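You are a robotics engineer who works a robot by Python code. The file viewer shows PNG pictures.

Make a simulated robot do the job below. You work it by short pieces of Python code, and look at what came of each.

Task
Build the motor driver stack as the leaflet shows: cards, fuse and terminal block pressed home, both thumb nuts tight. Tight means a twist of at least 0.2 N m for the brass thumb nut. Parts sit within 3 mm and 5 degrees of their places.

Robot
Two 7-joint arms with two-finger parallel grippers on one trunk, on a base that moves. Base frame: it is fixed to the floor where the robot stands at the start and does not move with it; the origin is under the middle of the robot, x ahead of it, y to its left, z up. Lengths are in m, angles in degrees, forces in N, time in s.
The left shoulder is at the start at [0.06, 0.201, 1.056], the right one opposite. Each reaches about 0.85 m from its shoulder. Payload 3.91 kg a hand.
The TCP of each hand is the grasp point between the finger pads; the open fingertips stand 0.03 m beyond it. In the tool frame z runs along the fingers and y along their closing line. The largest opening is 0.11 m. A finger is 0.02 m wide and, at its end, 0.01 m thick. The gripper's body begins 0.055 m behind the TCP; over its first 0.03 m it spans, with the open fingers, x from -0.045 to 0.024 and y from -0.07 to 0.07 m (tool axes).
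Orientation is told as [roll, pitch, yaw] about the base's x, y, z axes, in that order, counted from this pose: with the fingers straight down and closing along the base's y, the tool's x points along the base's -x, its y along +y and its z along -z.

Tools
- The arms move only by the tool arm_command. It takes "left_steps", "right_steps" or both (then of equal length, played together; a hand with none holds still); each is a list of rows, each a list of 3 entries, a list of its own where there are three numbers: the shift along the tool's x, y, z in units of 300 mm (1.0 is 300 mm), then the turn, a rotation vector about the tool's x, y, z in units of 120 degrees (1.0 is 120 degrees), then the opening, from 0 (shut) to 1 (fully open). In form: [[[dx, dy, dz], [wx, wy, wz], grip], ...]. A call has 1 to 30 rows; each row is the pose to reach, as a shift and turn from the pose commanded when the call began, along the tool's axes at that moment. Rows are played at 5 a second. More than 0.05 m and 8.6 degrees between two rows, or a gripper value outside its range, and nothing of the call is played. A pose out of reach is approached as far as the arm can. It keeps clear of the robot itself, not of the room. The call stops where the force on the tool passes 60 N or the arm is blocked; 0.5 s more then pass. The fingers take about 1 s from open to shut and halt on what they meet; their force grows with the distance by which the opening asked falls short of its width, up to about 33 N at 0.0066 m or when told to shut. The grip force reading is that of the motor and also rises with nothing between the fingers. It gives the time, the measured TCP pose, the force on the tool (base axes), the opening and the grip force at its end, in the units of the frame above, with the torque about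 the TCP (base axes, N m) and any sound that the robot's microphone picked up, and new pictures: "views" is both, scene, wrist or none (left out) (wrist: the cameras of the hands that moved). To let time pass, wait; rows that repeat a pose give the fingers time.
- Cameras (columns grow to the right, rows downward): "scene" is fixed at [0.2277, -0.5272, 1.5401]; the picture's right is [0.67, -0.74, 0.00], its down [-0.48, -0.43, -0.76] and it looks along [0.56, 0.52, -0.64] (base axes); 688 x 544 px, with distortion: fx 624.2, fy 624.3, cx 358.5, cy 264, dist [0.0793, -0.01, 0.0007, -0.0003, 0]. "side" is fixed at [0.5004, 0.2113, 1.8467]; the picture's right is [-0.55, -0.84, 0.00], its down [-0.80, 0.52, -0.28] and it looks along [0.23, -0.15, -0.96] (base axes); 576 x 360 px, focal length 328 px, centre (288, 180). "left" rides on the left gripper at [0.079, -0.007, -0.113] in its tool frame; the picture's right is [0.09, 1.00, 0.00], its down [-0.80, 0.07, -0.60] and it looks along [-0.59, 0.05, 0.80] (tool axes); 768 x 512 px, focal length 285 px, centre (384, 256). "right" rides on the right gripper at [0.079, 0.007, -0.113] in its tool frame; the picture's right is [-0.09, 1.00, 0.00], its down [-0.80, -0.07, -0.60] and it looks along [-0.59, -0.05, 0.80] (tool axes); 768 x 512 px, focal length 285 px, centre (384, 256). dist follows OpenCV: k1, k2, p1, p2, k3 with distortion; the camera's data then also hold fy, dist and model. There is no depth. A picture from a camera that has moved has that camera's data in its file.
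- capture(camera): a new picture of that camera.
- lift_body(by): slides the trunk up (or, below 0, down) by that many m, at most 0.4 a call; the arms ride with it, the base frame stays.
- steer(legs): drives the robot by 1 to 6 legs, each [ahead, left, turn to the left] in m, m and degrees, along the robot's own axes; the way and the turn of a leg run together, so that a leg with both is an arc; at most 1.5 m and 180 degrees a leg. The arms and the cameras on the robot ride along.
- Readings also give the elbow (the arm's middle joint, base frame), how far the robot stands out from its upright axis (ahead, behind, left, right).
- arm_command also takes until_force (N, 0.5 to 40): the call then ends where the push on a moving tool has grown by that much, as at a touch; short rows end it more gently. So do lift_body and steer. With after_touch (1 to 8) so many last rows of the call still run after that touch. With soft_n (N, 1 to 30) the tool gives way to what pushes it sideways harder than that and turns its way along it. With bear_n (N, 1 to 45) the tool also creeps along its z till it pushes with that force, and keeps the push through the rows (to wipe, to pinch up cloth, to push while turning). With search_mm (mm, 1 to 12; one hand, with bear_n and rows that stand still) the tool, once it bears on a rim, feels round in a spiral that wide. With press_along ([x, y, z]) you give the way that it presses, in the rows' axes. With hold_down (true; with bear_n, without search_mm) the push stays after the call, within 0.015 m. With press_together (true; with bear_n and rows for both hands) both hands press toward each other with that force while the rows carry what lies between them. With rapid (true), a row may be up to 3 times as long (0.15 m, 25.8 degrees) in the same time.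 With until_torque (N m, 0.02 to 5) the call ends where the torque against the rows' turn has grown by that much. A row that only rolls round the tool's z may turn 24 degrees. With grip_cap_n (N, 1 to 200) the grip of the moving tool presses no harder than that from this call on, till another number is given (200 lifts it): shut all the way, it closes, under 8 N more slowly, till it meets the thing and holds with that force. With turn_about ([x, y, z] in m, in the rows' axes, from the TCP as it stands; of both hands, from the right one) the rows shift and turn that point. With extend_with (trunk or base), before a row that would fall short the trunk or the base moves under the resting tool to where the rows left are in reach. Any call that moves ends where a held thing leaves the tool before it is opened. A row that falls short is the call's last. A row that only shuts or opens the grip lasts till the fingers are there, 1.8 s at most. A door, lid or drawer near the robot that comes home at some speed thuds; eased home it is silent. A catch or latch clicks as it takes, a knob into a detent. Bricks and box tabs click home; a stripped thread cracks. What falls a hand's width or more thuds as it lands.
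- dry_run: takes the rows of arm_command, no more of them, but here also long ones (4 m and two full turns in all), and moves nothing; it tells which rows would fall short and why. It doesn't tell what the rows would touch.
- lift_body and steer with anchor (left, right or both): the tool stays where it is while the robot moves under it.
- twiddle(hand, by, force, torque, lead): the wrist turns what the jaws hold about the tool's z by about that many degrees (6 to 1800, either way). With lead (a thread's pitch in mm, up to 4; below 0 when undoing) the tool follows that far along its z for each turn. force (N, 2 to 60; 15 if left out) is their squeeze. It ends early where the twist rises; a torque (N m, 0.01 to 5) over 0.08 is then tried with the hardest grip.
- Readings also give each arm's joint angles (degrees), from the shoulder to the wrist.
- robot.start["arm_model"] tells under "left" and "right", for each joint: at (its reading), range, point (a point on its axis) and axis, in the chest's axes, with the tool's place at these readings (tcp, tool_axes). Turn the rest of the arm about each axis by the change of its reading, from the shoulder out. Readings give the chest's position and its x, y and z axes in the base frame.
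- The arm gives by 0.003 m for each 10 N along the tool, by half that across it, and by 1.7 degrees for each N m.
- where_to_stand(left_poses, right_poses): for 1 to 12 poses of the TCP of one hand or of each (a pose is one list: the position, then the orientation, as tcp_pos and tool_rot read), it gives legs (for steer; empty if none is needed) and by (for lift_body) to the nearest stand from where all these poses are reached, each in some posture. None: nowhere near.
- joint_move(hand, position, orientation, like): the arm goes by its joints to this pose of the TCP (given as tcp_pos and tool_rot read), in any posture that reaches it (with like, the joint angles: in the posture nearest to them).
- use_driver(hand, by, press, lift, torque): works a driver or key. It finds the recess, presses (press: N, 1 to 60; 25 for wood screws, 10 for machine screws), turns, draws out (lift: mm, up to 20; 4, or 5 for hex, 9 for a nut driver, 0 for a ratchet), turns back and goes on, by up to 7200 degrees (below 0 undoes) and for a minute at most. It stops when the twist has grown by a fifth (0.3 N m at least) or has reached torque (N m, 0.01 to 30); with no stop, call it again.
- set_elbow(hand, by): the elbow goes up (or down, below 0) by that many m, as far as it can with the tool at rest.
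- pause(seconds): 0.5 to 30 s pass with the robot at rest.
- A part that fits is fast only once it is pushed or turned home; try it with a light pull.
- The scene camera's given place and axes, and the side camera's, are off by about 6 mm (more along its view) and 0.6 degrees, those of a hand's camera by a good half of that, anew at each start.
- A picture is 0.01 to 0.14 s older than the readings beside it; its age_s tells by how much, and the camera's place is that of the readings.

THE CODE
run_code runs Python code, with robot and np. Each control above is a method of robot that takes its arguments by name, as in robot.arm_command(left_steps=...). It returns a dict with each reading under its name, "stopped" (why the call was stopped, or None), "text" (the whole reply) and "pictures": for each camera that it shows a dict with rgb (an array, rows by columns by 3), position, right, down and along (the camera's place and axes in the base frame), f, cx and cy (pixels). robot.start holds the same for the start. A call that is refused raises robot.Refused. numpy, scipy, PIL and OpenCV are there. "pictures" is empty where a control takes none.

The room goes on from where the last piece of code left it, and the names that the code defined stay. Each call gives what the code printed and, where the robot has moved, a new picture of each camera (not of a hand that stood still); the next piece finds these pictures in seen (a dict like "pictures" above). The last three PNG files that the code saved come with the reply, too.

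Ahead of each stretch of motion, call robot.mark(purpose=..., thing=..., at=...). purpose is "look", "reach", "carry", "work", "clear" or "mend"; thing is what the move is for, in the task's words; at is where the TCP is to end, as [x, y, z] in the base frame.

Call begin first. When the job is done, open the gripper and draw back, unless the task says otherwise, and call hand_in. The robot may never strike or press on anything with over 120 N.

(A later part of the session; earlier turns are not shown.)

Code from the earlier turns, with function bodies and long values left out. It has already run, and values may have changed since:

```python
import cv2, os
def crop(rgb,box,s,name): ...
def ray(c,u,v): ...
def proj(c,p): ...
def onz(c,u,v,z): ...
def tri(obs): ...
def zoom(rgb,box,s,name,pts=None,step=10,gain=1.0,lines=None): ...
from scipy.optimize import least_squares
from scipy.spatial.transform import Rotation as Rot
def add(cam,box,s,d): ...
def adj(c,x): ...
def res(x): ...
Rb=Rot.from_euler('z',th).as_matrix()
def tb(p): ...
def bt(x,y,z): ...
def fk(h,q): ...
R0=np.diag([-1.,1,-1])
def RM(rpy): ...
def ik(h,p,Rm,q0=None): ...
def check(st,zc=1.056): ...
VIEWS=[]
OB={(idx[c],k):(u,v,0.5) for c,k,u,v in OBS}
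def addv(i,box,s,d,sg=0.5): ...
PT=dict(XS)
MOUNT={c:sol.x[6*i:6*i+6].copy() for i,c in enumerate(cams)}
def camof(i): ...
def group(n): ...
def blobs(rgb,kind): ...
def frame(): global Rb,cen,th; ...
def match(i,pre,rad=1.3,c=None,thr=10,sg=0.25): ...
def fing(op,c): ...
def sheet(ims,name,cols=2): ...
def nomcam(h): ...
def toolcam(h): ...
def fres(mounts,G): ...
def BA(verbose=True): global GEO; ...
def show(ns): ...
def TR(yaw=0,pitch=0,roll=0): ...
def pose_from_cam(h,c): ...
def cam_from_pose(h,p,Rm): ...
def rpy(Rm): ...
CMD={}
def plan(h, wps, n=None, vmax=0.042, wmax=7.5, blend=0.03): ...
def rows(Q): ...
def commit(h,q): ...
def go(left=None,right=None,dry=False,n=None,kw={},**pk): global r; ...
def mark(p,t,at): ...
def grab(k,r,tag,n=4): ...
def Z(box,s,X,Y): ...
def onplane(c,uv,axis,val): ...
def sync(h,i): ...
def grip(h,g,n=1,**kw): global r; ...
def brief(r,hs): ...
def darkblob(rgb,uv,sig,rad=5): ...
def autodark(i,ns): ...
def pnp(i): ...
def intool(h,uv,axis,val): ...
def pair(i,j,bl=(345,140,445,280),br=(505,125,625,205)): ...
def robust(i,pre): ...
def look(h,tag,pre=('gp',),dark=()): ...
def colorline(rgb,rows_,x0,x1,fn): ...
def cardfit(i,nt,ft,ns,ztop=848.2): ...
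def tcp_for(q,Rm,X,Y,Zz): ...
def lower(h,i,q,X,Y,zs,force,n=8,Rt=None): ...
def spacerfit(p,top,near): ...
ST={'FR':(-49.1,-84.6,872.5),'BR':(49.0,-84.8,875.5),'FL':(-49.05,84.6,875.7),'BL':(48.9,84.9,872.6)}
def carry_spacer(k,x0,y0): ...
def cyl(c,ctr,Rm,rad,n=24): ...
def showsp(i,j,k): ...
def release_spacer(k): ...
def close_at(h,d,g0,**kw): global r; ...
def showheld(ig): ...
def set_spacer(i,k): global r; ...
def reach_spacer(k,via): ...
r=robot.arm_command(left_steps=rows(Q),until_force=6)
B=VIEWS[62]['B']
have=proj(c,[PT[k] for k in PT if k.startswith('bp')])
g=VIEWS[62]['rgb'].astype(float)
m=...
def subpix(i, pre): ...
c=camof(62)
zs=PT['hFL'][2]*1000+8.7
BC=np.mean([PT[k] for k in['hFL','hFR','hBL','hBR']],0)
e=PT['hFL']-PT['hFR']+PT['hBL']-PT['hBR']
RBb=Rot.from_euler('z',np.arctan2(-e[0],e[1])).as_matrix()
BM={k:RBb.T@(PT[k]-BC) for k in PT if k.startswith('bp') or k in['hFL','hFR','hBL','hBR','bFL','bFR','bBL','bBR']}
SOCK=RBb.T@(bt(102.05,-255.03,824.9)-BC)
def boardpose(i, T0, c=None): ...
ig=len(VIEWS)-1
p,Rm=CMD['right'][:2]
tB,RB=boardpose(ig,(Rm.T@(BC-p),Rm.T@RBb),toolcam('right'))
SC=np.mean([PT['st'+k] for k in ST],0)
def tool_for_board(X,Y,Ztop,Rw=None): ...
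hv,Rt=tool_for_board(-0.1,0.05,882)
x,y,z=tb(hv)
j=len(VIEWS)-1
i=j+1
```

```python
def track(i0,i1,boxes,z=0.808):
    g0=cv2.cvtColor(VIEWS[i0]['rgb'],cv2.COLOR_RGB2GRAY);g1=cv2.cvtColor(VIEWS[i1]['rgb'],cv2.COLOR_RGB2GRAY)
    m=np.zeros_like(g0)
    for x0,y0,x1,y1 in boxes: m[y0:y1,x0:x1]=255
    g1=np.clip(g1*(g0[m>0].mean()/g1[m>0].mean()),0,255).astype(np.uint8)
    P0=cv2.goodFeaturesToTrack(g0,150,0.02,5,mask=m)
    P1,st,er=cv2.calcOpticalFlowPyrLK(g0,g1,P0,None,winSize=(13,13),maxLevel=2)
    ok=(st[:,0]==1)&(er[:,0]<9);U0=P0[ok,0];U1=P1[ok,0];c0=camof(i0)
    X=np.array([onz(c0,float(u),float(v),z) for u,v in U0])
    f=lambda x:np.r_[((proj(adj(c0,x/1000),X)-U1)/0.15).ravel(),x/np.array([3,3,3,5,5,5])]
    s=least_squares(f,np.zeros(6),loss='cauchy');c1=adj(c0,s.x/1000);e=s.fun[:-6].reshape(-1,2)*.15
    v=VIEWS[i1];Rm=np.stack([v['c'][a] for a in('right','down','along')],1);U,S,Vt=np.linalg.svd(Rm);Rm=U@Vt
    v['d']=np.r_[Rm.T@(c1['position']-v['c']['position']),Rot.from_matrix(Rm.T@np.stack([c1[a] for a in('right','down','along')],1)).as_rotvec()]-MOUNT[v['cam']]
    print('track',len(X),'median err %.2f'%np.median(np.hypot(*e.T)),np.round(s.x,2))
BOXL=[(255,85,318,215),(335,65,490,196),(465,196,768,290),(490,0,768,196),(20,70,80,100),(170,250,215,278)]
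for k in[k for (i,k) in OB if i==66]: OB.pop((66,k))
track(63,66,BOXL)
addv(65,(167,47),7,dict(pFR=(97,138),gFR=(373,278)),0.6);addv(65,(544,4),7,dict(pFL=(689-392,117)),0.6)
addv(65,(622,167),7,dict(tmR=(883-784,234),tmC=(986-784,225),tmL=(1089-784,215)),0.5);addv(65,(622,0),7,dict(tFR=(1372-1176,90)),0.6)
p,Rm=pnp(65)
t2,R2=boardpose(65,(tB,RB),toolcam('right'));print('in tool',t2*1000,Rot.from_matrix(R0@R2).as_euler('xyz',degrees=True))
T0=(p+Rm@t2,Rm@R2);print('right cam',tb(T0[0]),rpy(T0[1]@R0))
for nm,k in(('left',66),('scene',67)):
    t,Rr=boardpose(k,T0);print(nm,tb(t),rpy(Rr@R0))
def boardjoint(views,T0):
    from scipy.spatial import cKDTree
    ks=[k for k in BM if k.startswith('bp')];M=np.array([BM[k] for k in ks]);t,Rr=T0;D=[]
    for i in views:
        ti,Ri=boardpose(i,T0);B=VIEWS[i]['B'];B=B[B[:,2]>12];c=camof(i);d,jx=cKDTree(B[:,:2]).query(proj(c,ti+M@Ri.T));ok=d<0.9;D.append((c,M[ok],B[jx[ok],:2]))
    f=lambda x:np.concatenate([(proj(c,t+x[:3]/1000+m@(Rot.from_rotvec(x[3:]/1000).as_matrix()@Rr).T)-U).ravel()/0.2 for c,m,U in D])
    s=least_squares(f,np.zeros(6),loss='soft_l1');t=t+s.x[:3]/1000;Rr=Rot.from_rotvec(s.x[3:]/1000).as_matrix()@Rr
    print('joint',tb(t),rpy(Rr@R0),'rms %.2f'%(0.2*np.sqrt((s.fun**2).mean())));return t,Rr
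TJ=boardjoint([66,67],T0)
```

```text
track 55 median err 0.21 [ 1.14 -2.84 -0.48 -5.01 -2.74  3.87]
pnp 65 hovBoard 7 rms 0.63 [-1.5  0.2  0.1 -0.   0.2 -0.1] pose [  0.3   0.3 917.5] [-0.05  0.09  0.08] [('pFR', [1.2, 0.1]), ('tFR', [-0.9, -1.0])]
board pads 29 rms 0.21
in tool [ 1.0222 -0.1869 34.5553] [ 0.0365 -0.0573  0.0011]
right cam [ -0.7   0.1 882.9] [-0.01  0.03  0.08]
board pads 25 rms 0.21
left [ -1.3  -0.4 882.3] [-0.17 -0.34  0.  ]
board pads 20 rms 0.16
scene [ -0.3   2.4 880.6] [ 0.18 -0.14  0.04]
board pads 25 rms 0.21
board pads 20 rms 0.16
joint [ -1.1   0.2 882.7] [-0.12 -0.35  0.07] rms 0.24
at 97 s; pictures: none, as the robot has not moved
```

```python
CMD['right'][0]=p;CMD['right'][1]=Rm
d=Rb@np.array([0.8,-0.05,0])/1000
Q=np.array([np.r_[Rm.T@(d-[0,0,dz/1000]),0,0,0,0] for dz in(2.5,4.5,7,9.5,12,14.5,16.5)])
r=robot.arm_command(right_steps=rows(Q),until_force=7);commit('right',Q[-1]);brief(r,['right'])
grab('right',r,'setBoard');j=len(VIEWS)-1;grab('left',r,'setBoard');i=j+1;grab('scene',r,'setBoard',8);print(j,i)
track(63,i,BOXL)
TJ=boardjoint([i,i+1],(bt(-0.1,0,869.3),Rb))
zoom(VIEWS[i]['rgb'],(90,75,300,235),6,'a.png',gain=1.2)
sheet([zoom(VIEWS[j]['rgb'],(x-22,y-22,x+22,y+22),8,None,gain=1.4,step=5) for x,y in[(196,128),(574,89),(267,286),(528,267)]],'b.png',4)
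```

```text
right tcp [  0.7  -0.9 904.3] [0.   0.1  0.03] cmd [  1.1   0.2 901. ] F [-0.7  0.9 -1.7] T [ 0.03  0.02 -0.02] open 0.0332 grip 33.2
  t 98.6 stopped: stopped in row 7 (right hand): the force on the tool changed by as much as was asked; the commanded pose now lies on the row's line, as far along as the tool got ["right joints allow a turn about the tool's z of: [190.0, -270.0]", "stopped in row 7 (right hand): the force on the tool changed by as much as was asked; the commanded pose now lies on the row's line, as far along as the tool got"]
68 69
track 58 median err 0.22 [ 1.4  -2.53 -0.19 -4.1  -2.66  3.49]
board pads 24 rms 0.20
board pads 20 rms 0.20
joint [  0.   -0.4 869.3] [-0.04 -0.2   0.12] rms 0.19
at 99 s; pictures: scene, right, side, a.png, b.png
```

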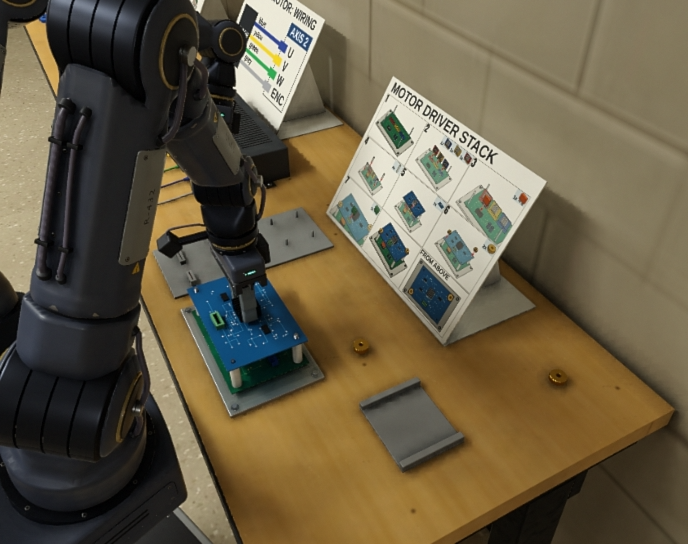

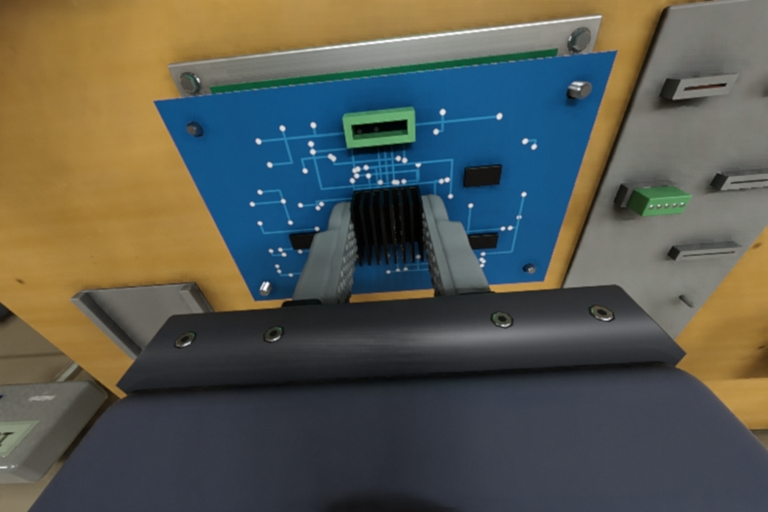

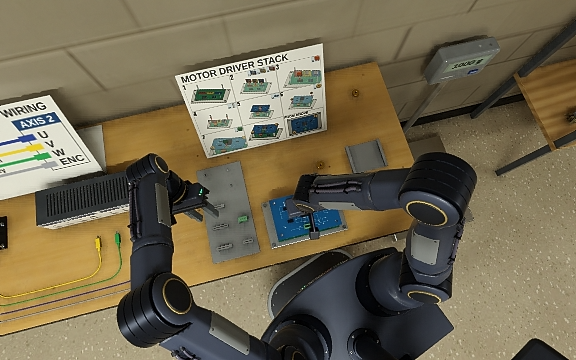

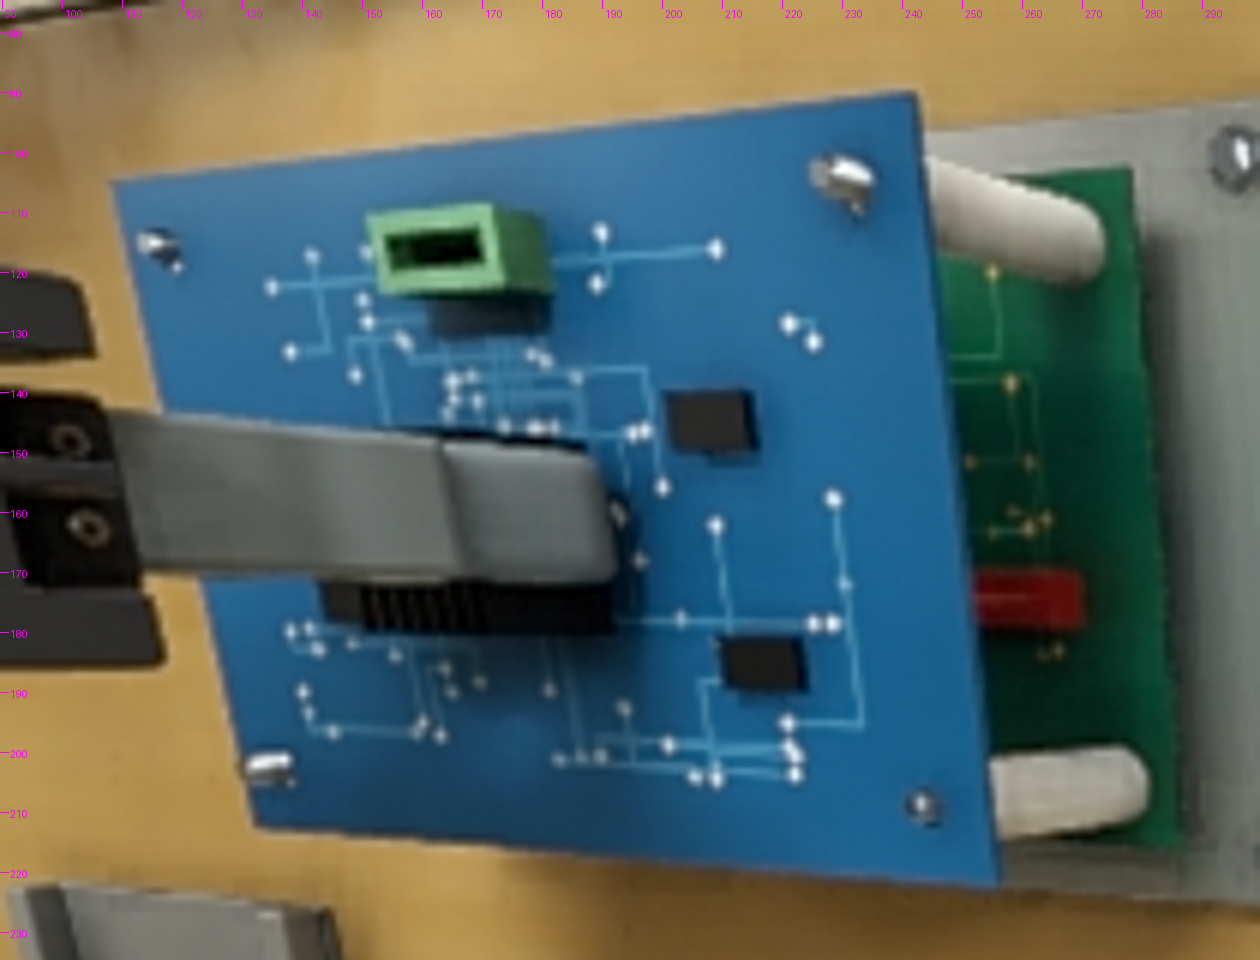

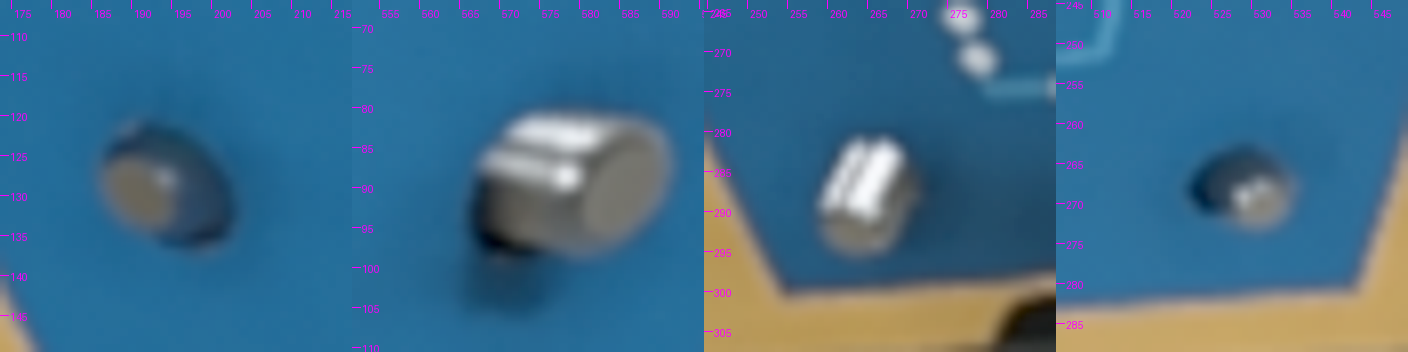

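```python
mark('clear','blue board',bt(1,0,935))
grip('right',0.42)
grab('right',r,'relBoard');j=len(VIEWS)-1;grab('left',r,'relBoard');i=j+1;grab('scene',r,'relBoard',8);print(j,i)
track(63,i,BOXL);TJ=boardjoint([i,i+1],(bt(-0.1,0,869.3),Rb))
t2,R2=boardpose(j,(tB,RB),toolcam('right'));print('in tool',t2*1000,Rot.from_matrix(R0@R2).as_euler('xyz',degrees=True))
sheet([zoom(VIEWS[j]['rgb'],(x-22,y-22,x+22,y+22),9,None,gain=1.4,step=5) for x,y in[(196,128),(574,89),(267,286),(528,267)]],'a.png',4)
for nm,o in dict(led=[(51,143,157),(29,0,82)],led2=[(51,180,201),(29,60,150)],label=[(38,210,137),(45,55,117)],corner=[(45,174,268),(47,137,310)]).items():
    p_,e=tri([(camof(a),u,v) for a,u,v in o]);print(nm,tb(p_),e)
```

```text
right tcp [  2.1   0.2 904.3] [-0.1   0.2   0.03] cmd [  1.1   0.2 901. ] F [-0.3 -0.3  1.1] T [-0.01  0.03  0.  ] open 0.046 grip 0.2
  t 99.4 stopped: None ["right joints allow a turn about the tool's z of: [190.0, -270.0]"]
71 72
track 59 median err 0.18 [ 1.08 -2.24 -0.17 -3.22 -2.32  3.52]
board pads 25 rms 0.18
board pads 20 rms 0.18
joint [  0.   -0.4 869.3] [-0.03 -0.23  0.04] rms 0.22
board pads 31 rms 0.27
in tool [ 1.485   0.3064 33.9551] [ 0.0603 -0.07   -0.0283]
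led [-228.1   77.2  837.8] [array([-0.6,  0.9]), array([ 1. , -1.4])]
led2 [-200.    52.1  854.1] [array([-0.3,  0.5]), array([ 0.4, -0.7])]
label [-165.8  -64.3  851.4] [array([0. , 0.4]), array([-0.1, -0.4])]
corner [-168.4 -225.6  809.5] [array([-0.2, -0.1]), array([0.3, 0.1])]
at 99 s; pictures: scene, right, side, a.png
```

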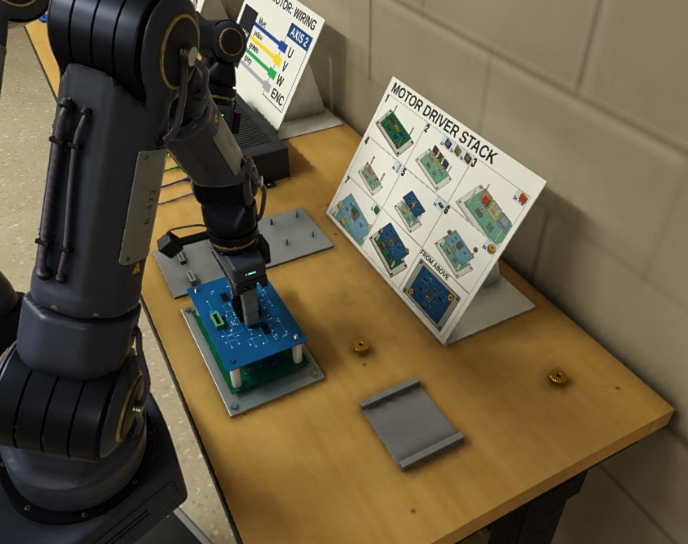

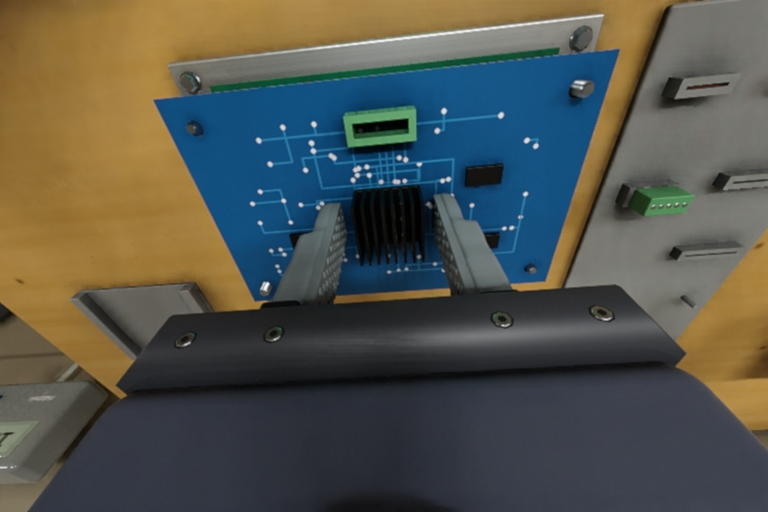

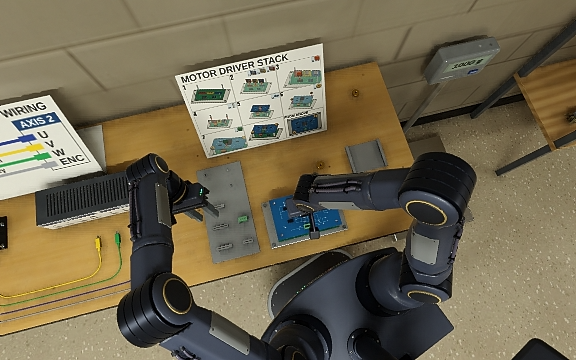

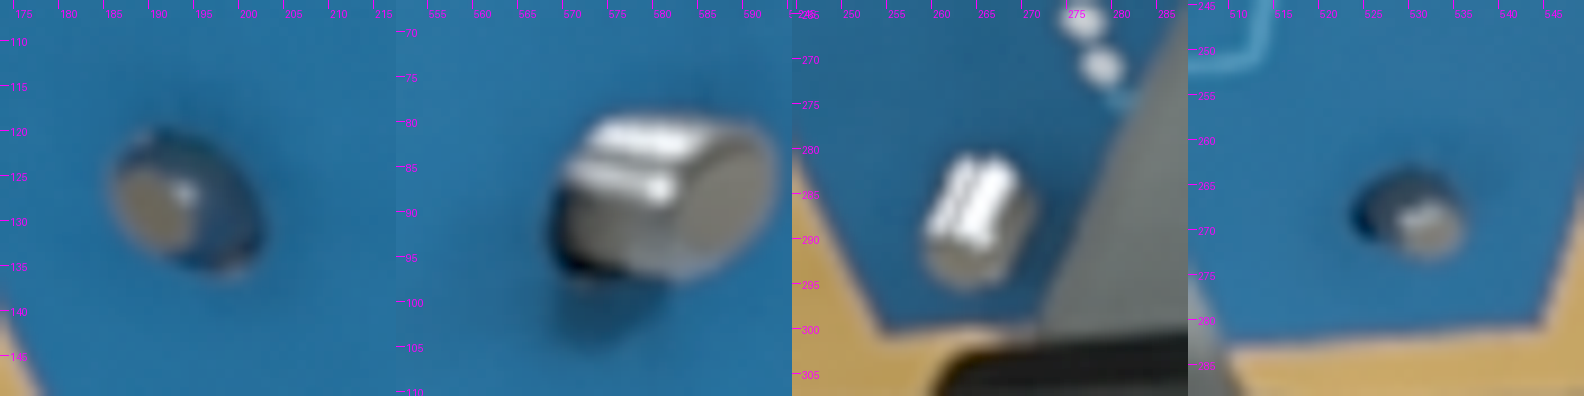

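```python
tc=toolcam('right');loc={}
for k,box,q,h in[('FR',(174,106),(152,208),3.5),('FL',(552,67),(328,187),6.6),('BR',(245,264),(173,262),6.6),('BL',(506,245),(244,232),3.5)]:
    d=R2.T@ray(tc,*Z(box,9,*q));o=R2.T@(tc['position']-t2);loc[k]=(o+d*(h/1000-o[2])/d[2])*1000;print(k,loc[k],tb(PT['st'+k]))
A=np.array([loc[k][:2] for k in loc]);Bq=np.array([tb(PT['st'+k])[:2] for k in loc])
ang=np.arctan2(np.sum(np.cross(np.c_[A-A.mean(0),np.zeros(4)],np.c_[Bq-Bq.mean(0),np.zeros(4)])[:,2]),np.sum((A-A.mean(0))*(Bq-Bq.mean(0))))
RW=Rb@Rot.from_euler('z',ang).as_matrix();TW=bt(*(Bq.mean(0)-A.mean(0)),869.3);print(np.degrees(ang),tb(TW))
for k in[k for k in PT if k.startswith('bp')]:
    PT['np'+k[2:]]=TW+RW@BM[k]
STUD={k:tb(TW+RW@loc[k]/1000) for k in loc};print(STUD)
match(71,'np',4);pnp(71);match(71,'np',1.2);subpix(71,'np');pnp(71);sync('right',71)
x,y,_=tb(PT['nut1'])
mark('reach','thumb nut',bt(x,y,833))
go(right=[(bt(1,0,940),TR(0),0.42),(bt(110,-70,935),TR(0),0.4),(bt(x,y,900),TR(0),0.37),(bt(x,y,834),TR(0),0.36)],blend=0.04)
j=look('right','atNut1',(),['dot','dot6']);print(j)
zoom(VIEWS[j]['rgb'],(320,160,460,280),8,'a.png',gain=1.2,step=5,pts=proj(camof(j),[PT['nut1'],PT['dot']]))
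```

```text
FR [-49.3285 -84.7513   3.5   ] [-49.2 -84.6 872.7]
FL [-49.9573  85.6205   6.6   ] [-49.1  84.8 876. ]
BR [ 48.8849 -84.2919   6.6   ] [ 48.9 -84.9 875.1]
BL [48.8036 85.7317  3.5   ] [ 48.9  85.1 872.8]
-0.14371808658244456 [  0.3  -0.5 869.3]
{'FR': array([-49.3, -85.1, 872.8]), 'FL': array([-49.5,  85.3, 875.9]), 'BR': array([ 48.9, -84.9, 875.9]), 'BL': array([ 49.3,  85.1, 872.8])}
pnp 71 relBoard 32 rms 0.32 [-0.3 -1.1 -0.8 -0.8 -0.8  1. ] pose [  1.9  -0.7 903.2] [-0.09  0.19 -0.11] [('np107', [1.3, 0.2])]
pnp 71 relBoard 31 rms 0.16 [-0.3 -1.  -0.8 -0.4 -1.1  1. ] pose [  1.9  -0.7 903.2] [-0.1   0.22 -0.13] []
sync right true [  1.9  -0.7 903.2] [-0.1   0.22 -0.13] cmd was [  1.1   0.2 901. ] [-0.05  0.09  0.08]
right tcp [151.9 -97.5 833.9] [ 0.2  -0.1   0.13] cmd [151.9 -97.3 834. ] F [ 0.7 -1.  -0.3] T [-0.03  0.02  0.  ] open 0.04 grip 0.0
  t 101.7 stopped: None ["right joints allow a turn about the tool's z of: [200.0, -240.0]"]
TOO FEW POINTS 1
TOO FEW POINTS 1
74
at 102 s; pictures: scene, right, side, a.png
```

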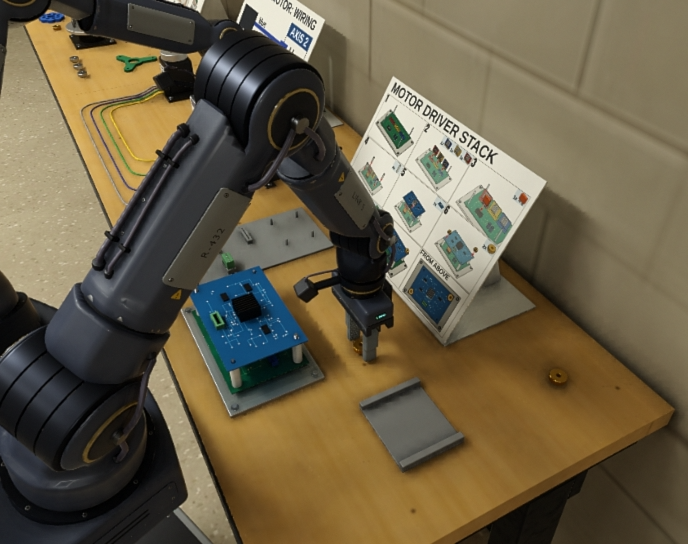

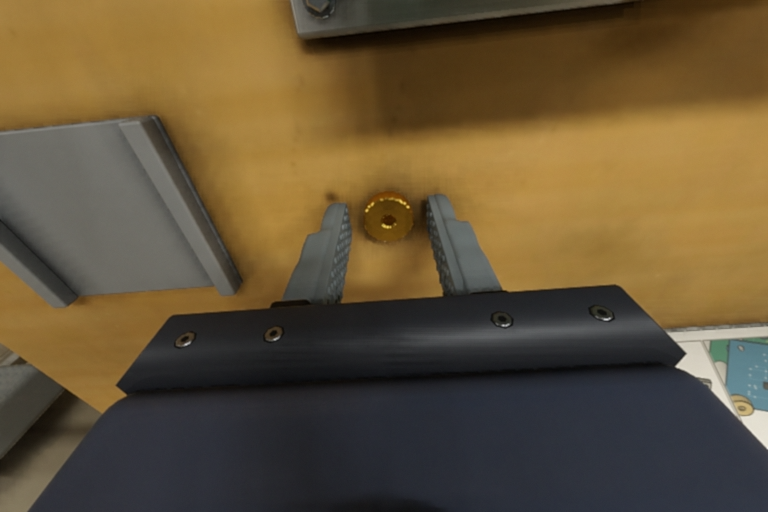

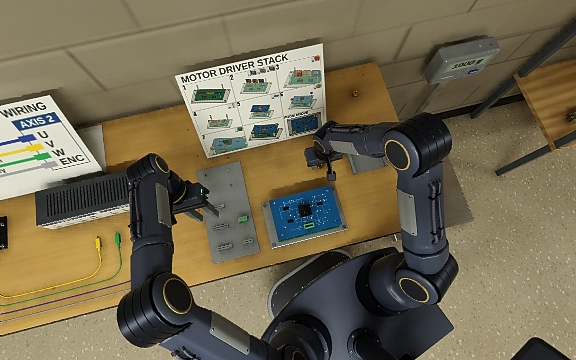

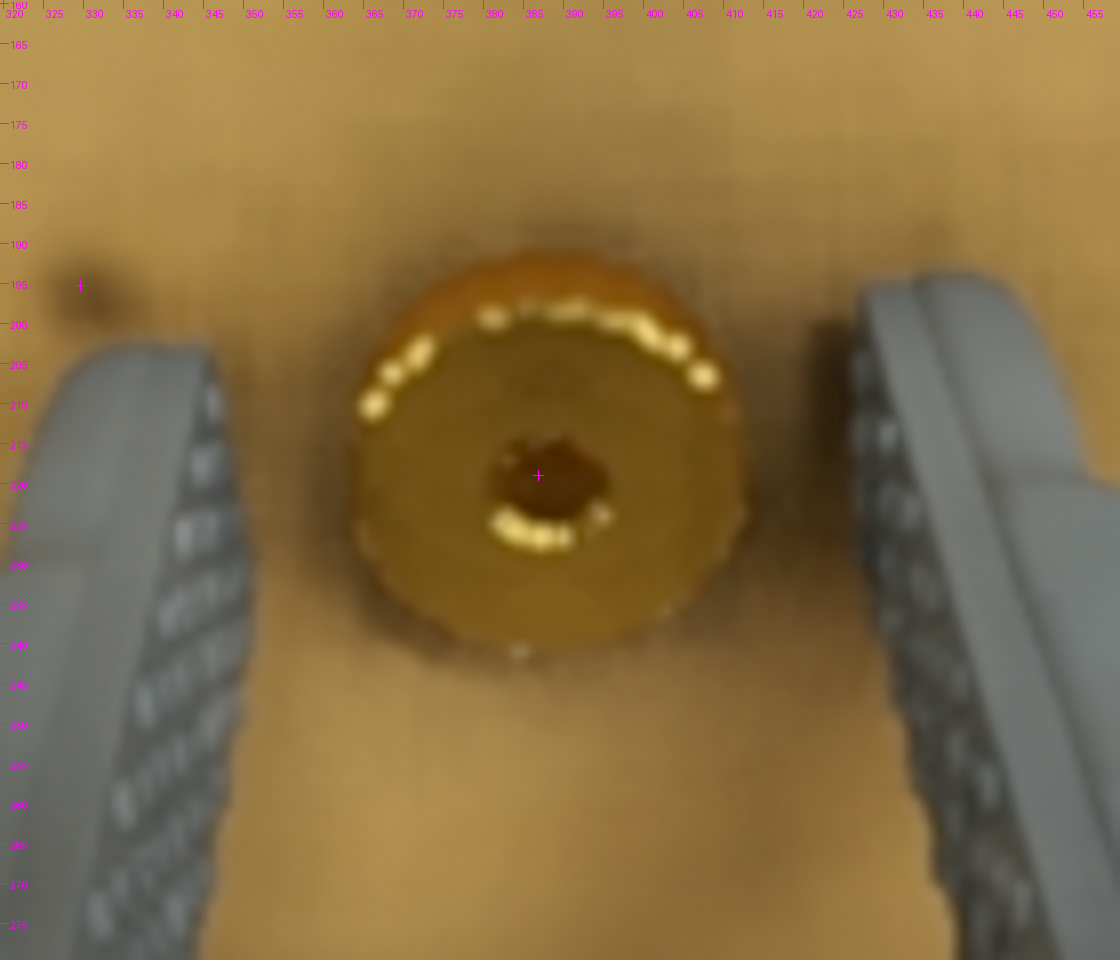

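```python
addv(74,(320,160),8,dict(nut1=(551,489),dot=(91,297)),0.4)
grab('left',r,'atNut1');i=len(VIEWS)-1;track(63,i,BOXL[:4])
sheet([zoom(VIEWS[74]['rgb'],(280,0,350,55),10,None,gain=1.4,step=5,pts=proj(camof(74),[PT['pBR']])),zoom(VIEWS[i]['rgb'],(130,235,230,295),8,None,gain=1.3,step=5)],'a.png')
```

```text
track 101 median err 0.23 [ 0.9  -2.39 -0.34 -3.87 -2.73  3.72]
at 102 s; pictures: a.png
```

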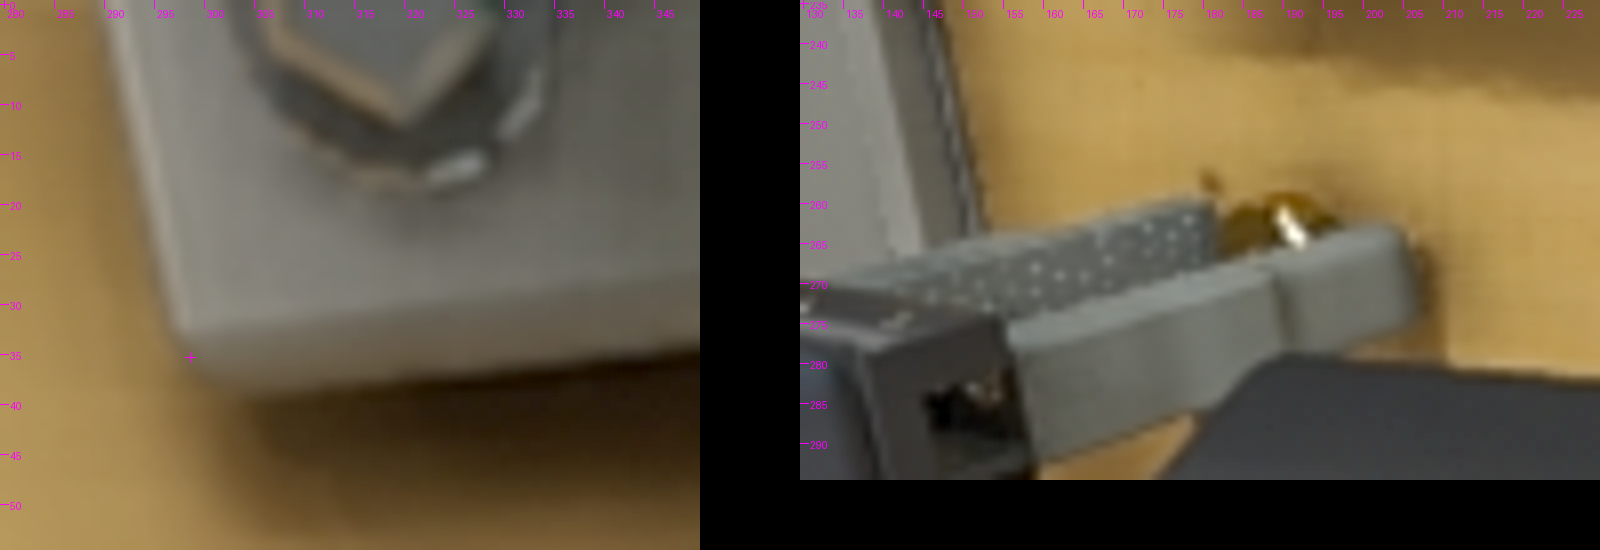

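```python
addv(74,(280,0),10,dict(pBR=(180,340)),1.5)
p,Rm=pnp(74);zt=p[2]*1000-813.1;t_=intool('right',Z((320,160),8,551,489),2,zt);print(t_)
CMD['right'][0]=p;CMD['right'][1]=Rm
close_at('right',[t_[0],t_[1],0],0.32)
grab('right',r,'gripNut1');ig=len(VIEWS)-1
nb=np.array([0,0,zt+13.1])
STUD['FL'][:2]=[-49.3,85.1]
X,Y,Zt=STUD['BR'];hv=tcp_for(nb,TR(90),X,Y,Zt+3)
mark('carry','thumb nut',hv-[0,0,.004])
go(right=[(bt(151.9,-97.3,915),TR(25),0),(bt(110,-92,932),TR(50),0),(bt(X+5,Y,930),TR(82),0),(bt(X,Y,924),TR(90),0),(hv,TR(90),0)],blend=0.024)
j=look('right','hovNut1',('np',));subpix(j,'np');p,Rm=pnp(j);print(ig,j,r['right_joint angles'])
grab('left',r,'hovNut1');i=len(VIEWS)-1;track(63,i,BOXL[:4]);grab('scene',r,'hovNut1',8)
def nutlines(c,p,Rm):
    b=p+Rm@nb/1000;z=Rm[:,2]/1000
    return [cyl(c,b-z*13.1,Rm,12.7),cyl(c,b-z*13.1,Rm,3),cyl(c,b-z*5,Rm,12.7),cyl(c,b,Rm,6)]
def shownut(j,i,k):
    p,Rm=pose_from_cam('right',camof(j));print('nut bottom',tb(p+Rm@nb/1000));ims=[]
    for v,s,w in((j,9,40),(i,15,24),(i+1,15,24)):
        c=camof(v);u,vv=proj(c,p+Rm@(nb-[0,0,8])/1000)[0]
        ims.append(zoom(VIEWS[v]['rgb'],(u-w,vv-w,u+w,vv+w),s,None,gain=1.3,step=5,lines=nutlines(c,p,Rm)+[cyl(c,bt(*STUD[k]),np.eye(3),2.3)]))
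        ims.append(zoom(VIEWS[v]['rgb'],(u-w,vv-w,u+w,vv+w),s,None,gain=1.3,step=5))
    sheet(ims[:2],'a.png');sheet(ims[2:],'b.png')
shownut(j,i,'BR')
```

```text
pnp 74 atNut1 3 rms 1.11 [-0.7 -0.9  1.2  0.1 -0.4  0.1] pose [153.1 -97.6 834. ] [ 0.15 -0.14  0.01] [('pBR', [2.1, 1.7])]
[ 1.2  0.3 20.9]
right tcp [150.5 -96.9 835.3] [ 0.2  -0.1   0.13] cmd [151.9 -97.3 834. ] F [ 0.3  0.  -0.6] T [ 0.03 -0.01  0.01] open 0.0245 grip 32.9
  t 102.5 stopped: None ["right joints allow a turn about the tool's z of: [200.0, -240.0]"]
right tcp [ 47.2 -84.2 915.4] [ 0.   -0.1  90.13] cmd [ 48.9 -84.9 912.9] F [0.6 1.  0.1] T [ 0.03 -0.01  0.  ] open 0.0245 grip 33.2
  t 106.0 stopped: None ["right joints allow a turn about the tool's z of: [300.0, -160.0]"]
pnp 77 hovNut1 16 rms 0.14 [ 0.8 -0.4 -0.   0.4  0.5  1.5] pose [ 48.  -84.3 913.4] [ 0.09 -0.04 89.99] []
pnp 77 hovNut1 16 rms 0.14 [ 0.7 -0.5 -0.3 -0.2  0.2  1.6] pose [ 48.1 -84.4 913.6] [ 0.08 -0.07 89.98] []
76 77 [-6.7, 24.9, 3.5, 121.2, -32.5, 42.2, -35.3]
track 104 median err 0.24 [ 0.75 -1.55  0.14 -1.6  -1.49  3.07]
nut bottom [ 48.  -84.4 879.6]
at 106 s; pictures: scene, right, side, a.png, b.png
```

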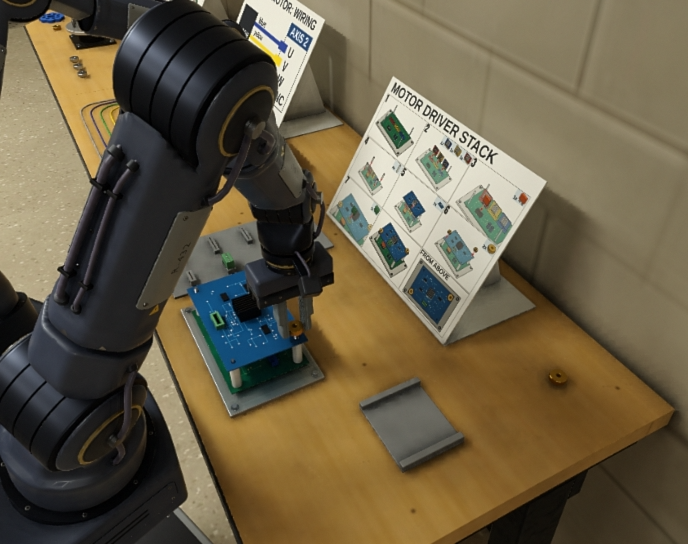

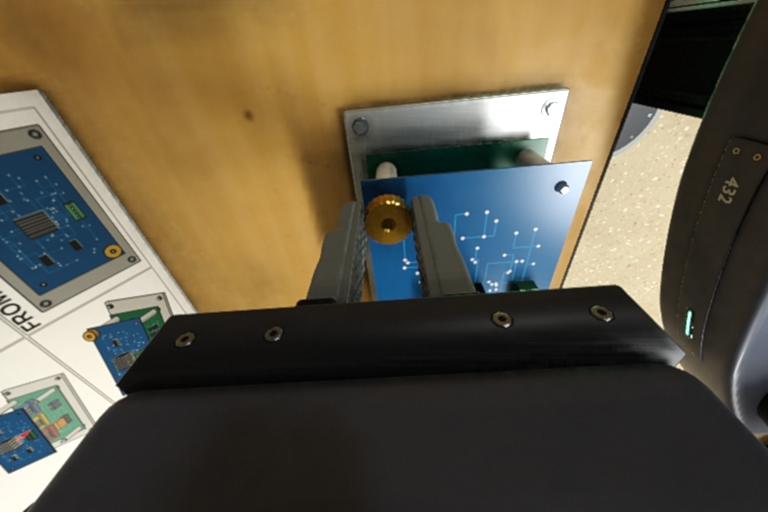

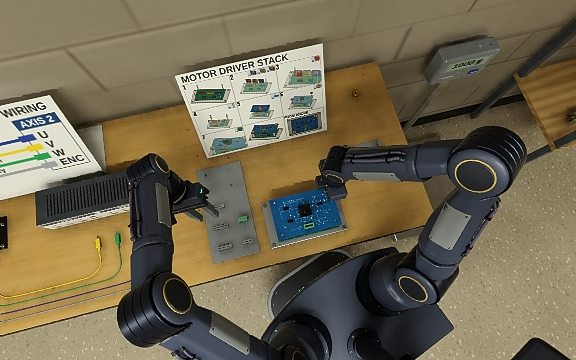

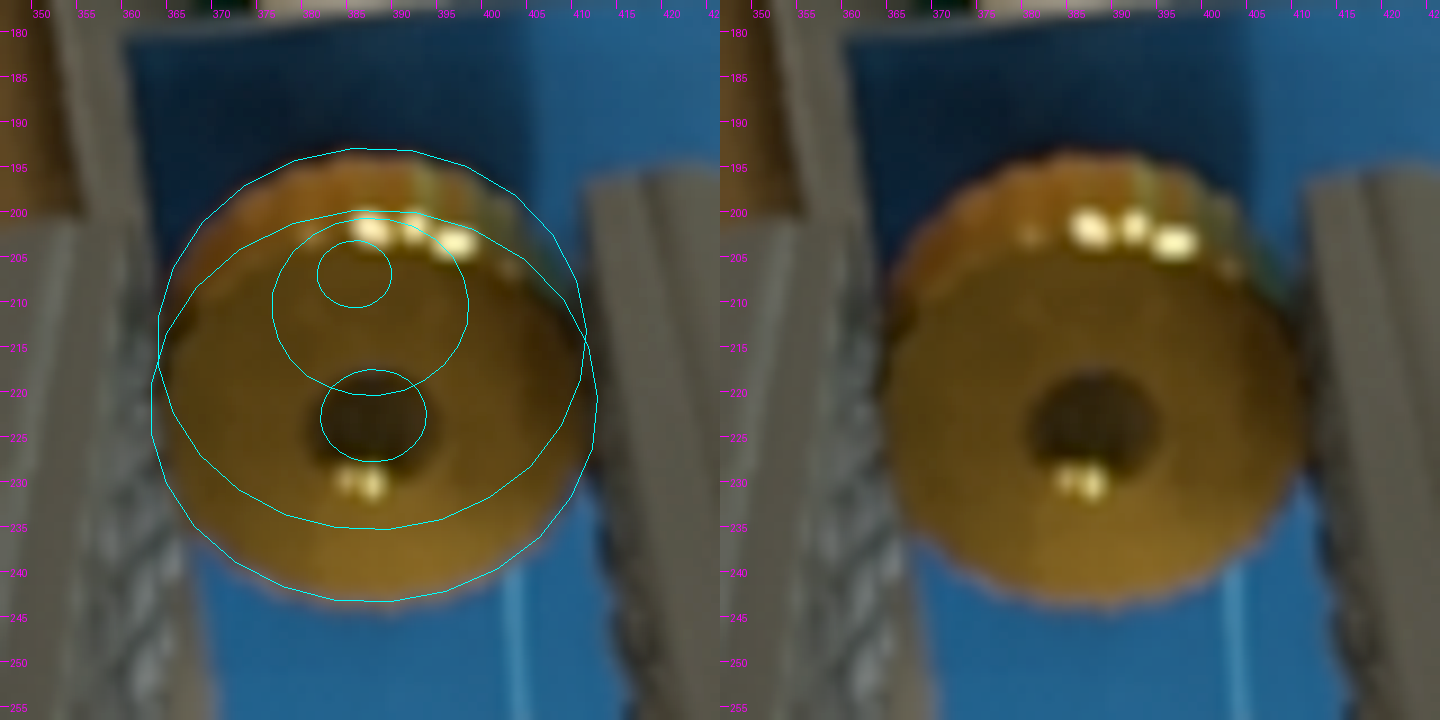

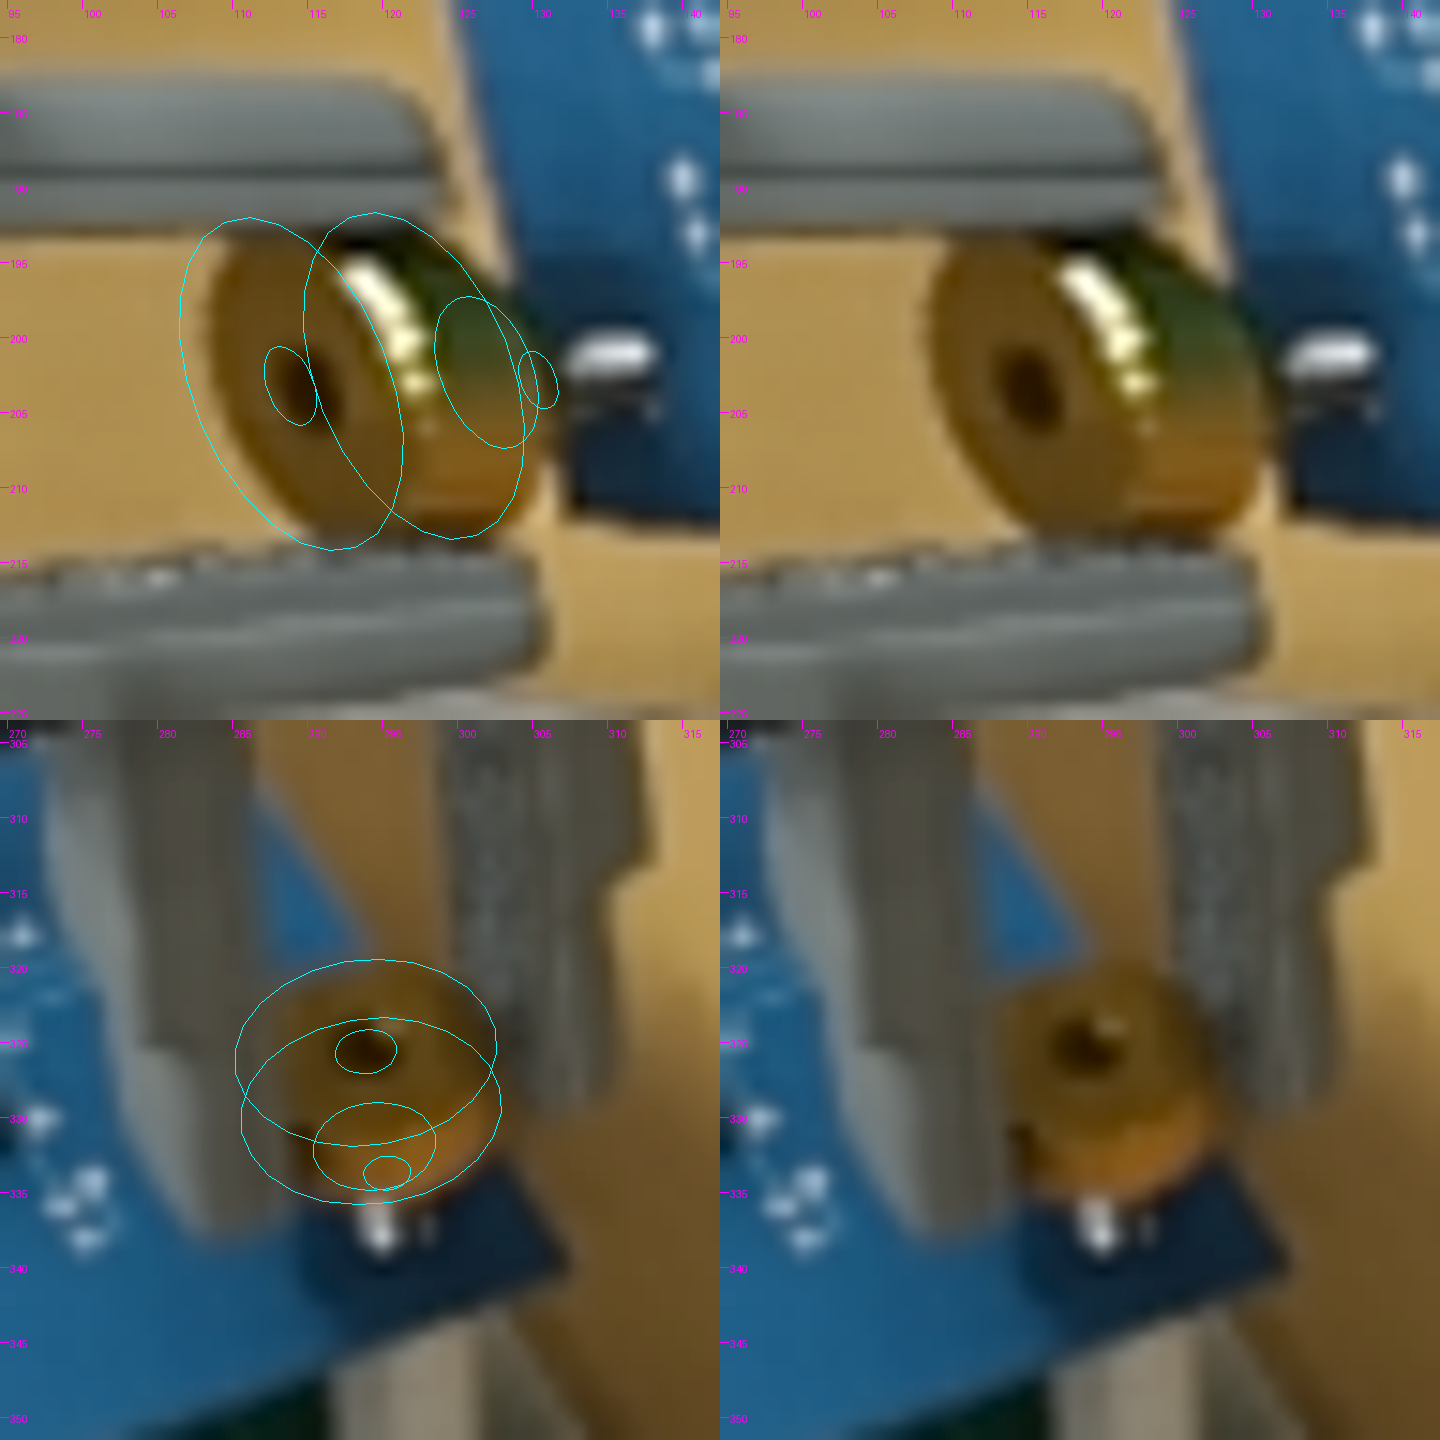

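```python
def nutbox(j,v,w):
    p,Rm=pose_from_cam('right',camof(j));u,vv=proj(camof(v),p+Rm@(nb-[0,0,8])/1000)[0];return int(u-w),int(vv-w)
o=[(77,Z(nutbox(77,77,40),9,373,429)),(78,Z(nutbox(77,78,24),15,312,391)),(79,Z(nutbox(77,79,24),15,368,329))];print(o)
print(match(78,'np',1.5));c_old=camof(78)
ks=[k for (ii,k) in OB if ii==78];print('left pad offset',np.median(proj(c_old,[PT[k] for k in ks])-np.array([OB[(78,k)][:2] for k in ks]),0))
def shifted(i,pre='np'):
    match(i,pre,1.5);c=dict(camof(i));ks=[k for (ii,k) in OB if ii==i and k.startswith(pre)]
    e=np.median(proj(c,[PT[k] for k in ks])-np.array([OB[(i,k)][:2] for k in ks]),0);c['cx']-=e[0];c['cy']-=e[1];print('shift',i,len(ks),e);return c
q,e=tri([(camof(77),*o[0][1]),(shifted(78),*o[1][1]),(shifted(79),*o[2][1])])
p,Rm=pose_from_cam('right',camof(77));print(tb(q),e,Rm.T@(q-p)*1000,intool('right',o[0][1],2,20.9),intool('right',o[0][1],2,21.7))
```

```text
[(77, (388.0, 224.22222222222223)), (78, (115.33333333333333, 203.6)), (79, (294.06666666666666, 325.46666666666664))]
29
left pad offset [-0.1534  0.174 ]
shift 78 29 [-0.1534  0.174 ]
shift 79 22 [-0.0678 -0.0235]
[ 48.4 -83.4 892.2] [array([-0.6, -0.1]), array([-0. , -0.2]), array([-0.1, -0.1])] [-1.0383 -0.3968 21.4425] [-0.8 -0.1 20.9] [-1.3 -0.1 21.7]
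at 106 s; pictures: none, as the robot has not moved
```

```python
nb=np.array([-1.0,-0.15,34.4])
X,Y,Zt=STUD['BR']
lower('right',77,nb,X,Y,(Zt+1.2,Zt-4.5),3,n=7)
j=look('right','touchNut1',('np',));subpix(j,'np');p,Rm=pnp(j);print(j,'nut bottom',tb(p+Rm@nb/1000))
grab('left',r,'touchNut1');i=len(VIEWS)-1;track(63,i,BOXL[:4]);grab('scene',r,'touchNut1',8)
shownut(j,i,'BR');os.remove('a.png')
```

```text
right tcp [ 49.  -86.2 908.1] [ 0.   -0.2  90.03] cmd [ 48.8 -85.9 905.8] F [ 2.3  1.  -1.9] T [ 0.   -0.01  0.  ] open 0.0245 grip 33.0
  t 107.8 stopped: stopped in row 7 (right hand): the force on the tool changed by as much as was asked; the commanded pose now lies on the row's line, as far along as the tool got ["right joints allow a turn about the tool's z of: [300.0, -160.0]", "stopped in row 7 (right hand): the force on the tool changed by as much as was asked; the commanded pose now lies on the row's line, as far along as the tool got"]
pnp 80 touchNut1 14 rms 0.13 [ 0.8 -2.4 -0.   0.5  0.3  1.9] pose [ 48.5 -86.  907.2] [ 0.03 -0.07 89.99] []
pnp 80 touchNut1 14 rms 0.10 [ 0.8 -2.3 -0.2  0.5  0.2  1.9] pose [ 48.5 -86.1 907.3] [ 0.02 -0.07 89.99] []
80 nut bottom [ 48.7 -85.  872.9]
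track 102 median err 0.23 [ 0.75 -1.74 -0.07 -1.95 -1.91  3.25]
nut bottom [ 48.7 -85.  872.9]
at 108 s; pictures: scene, right, side, b.png
```

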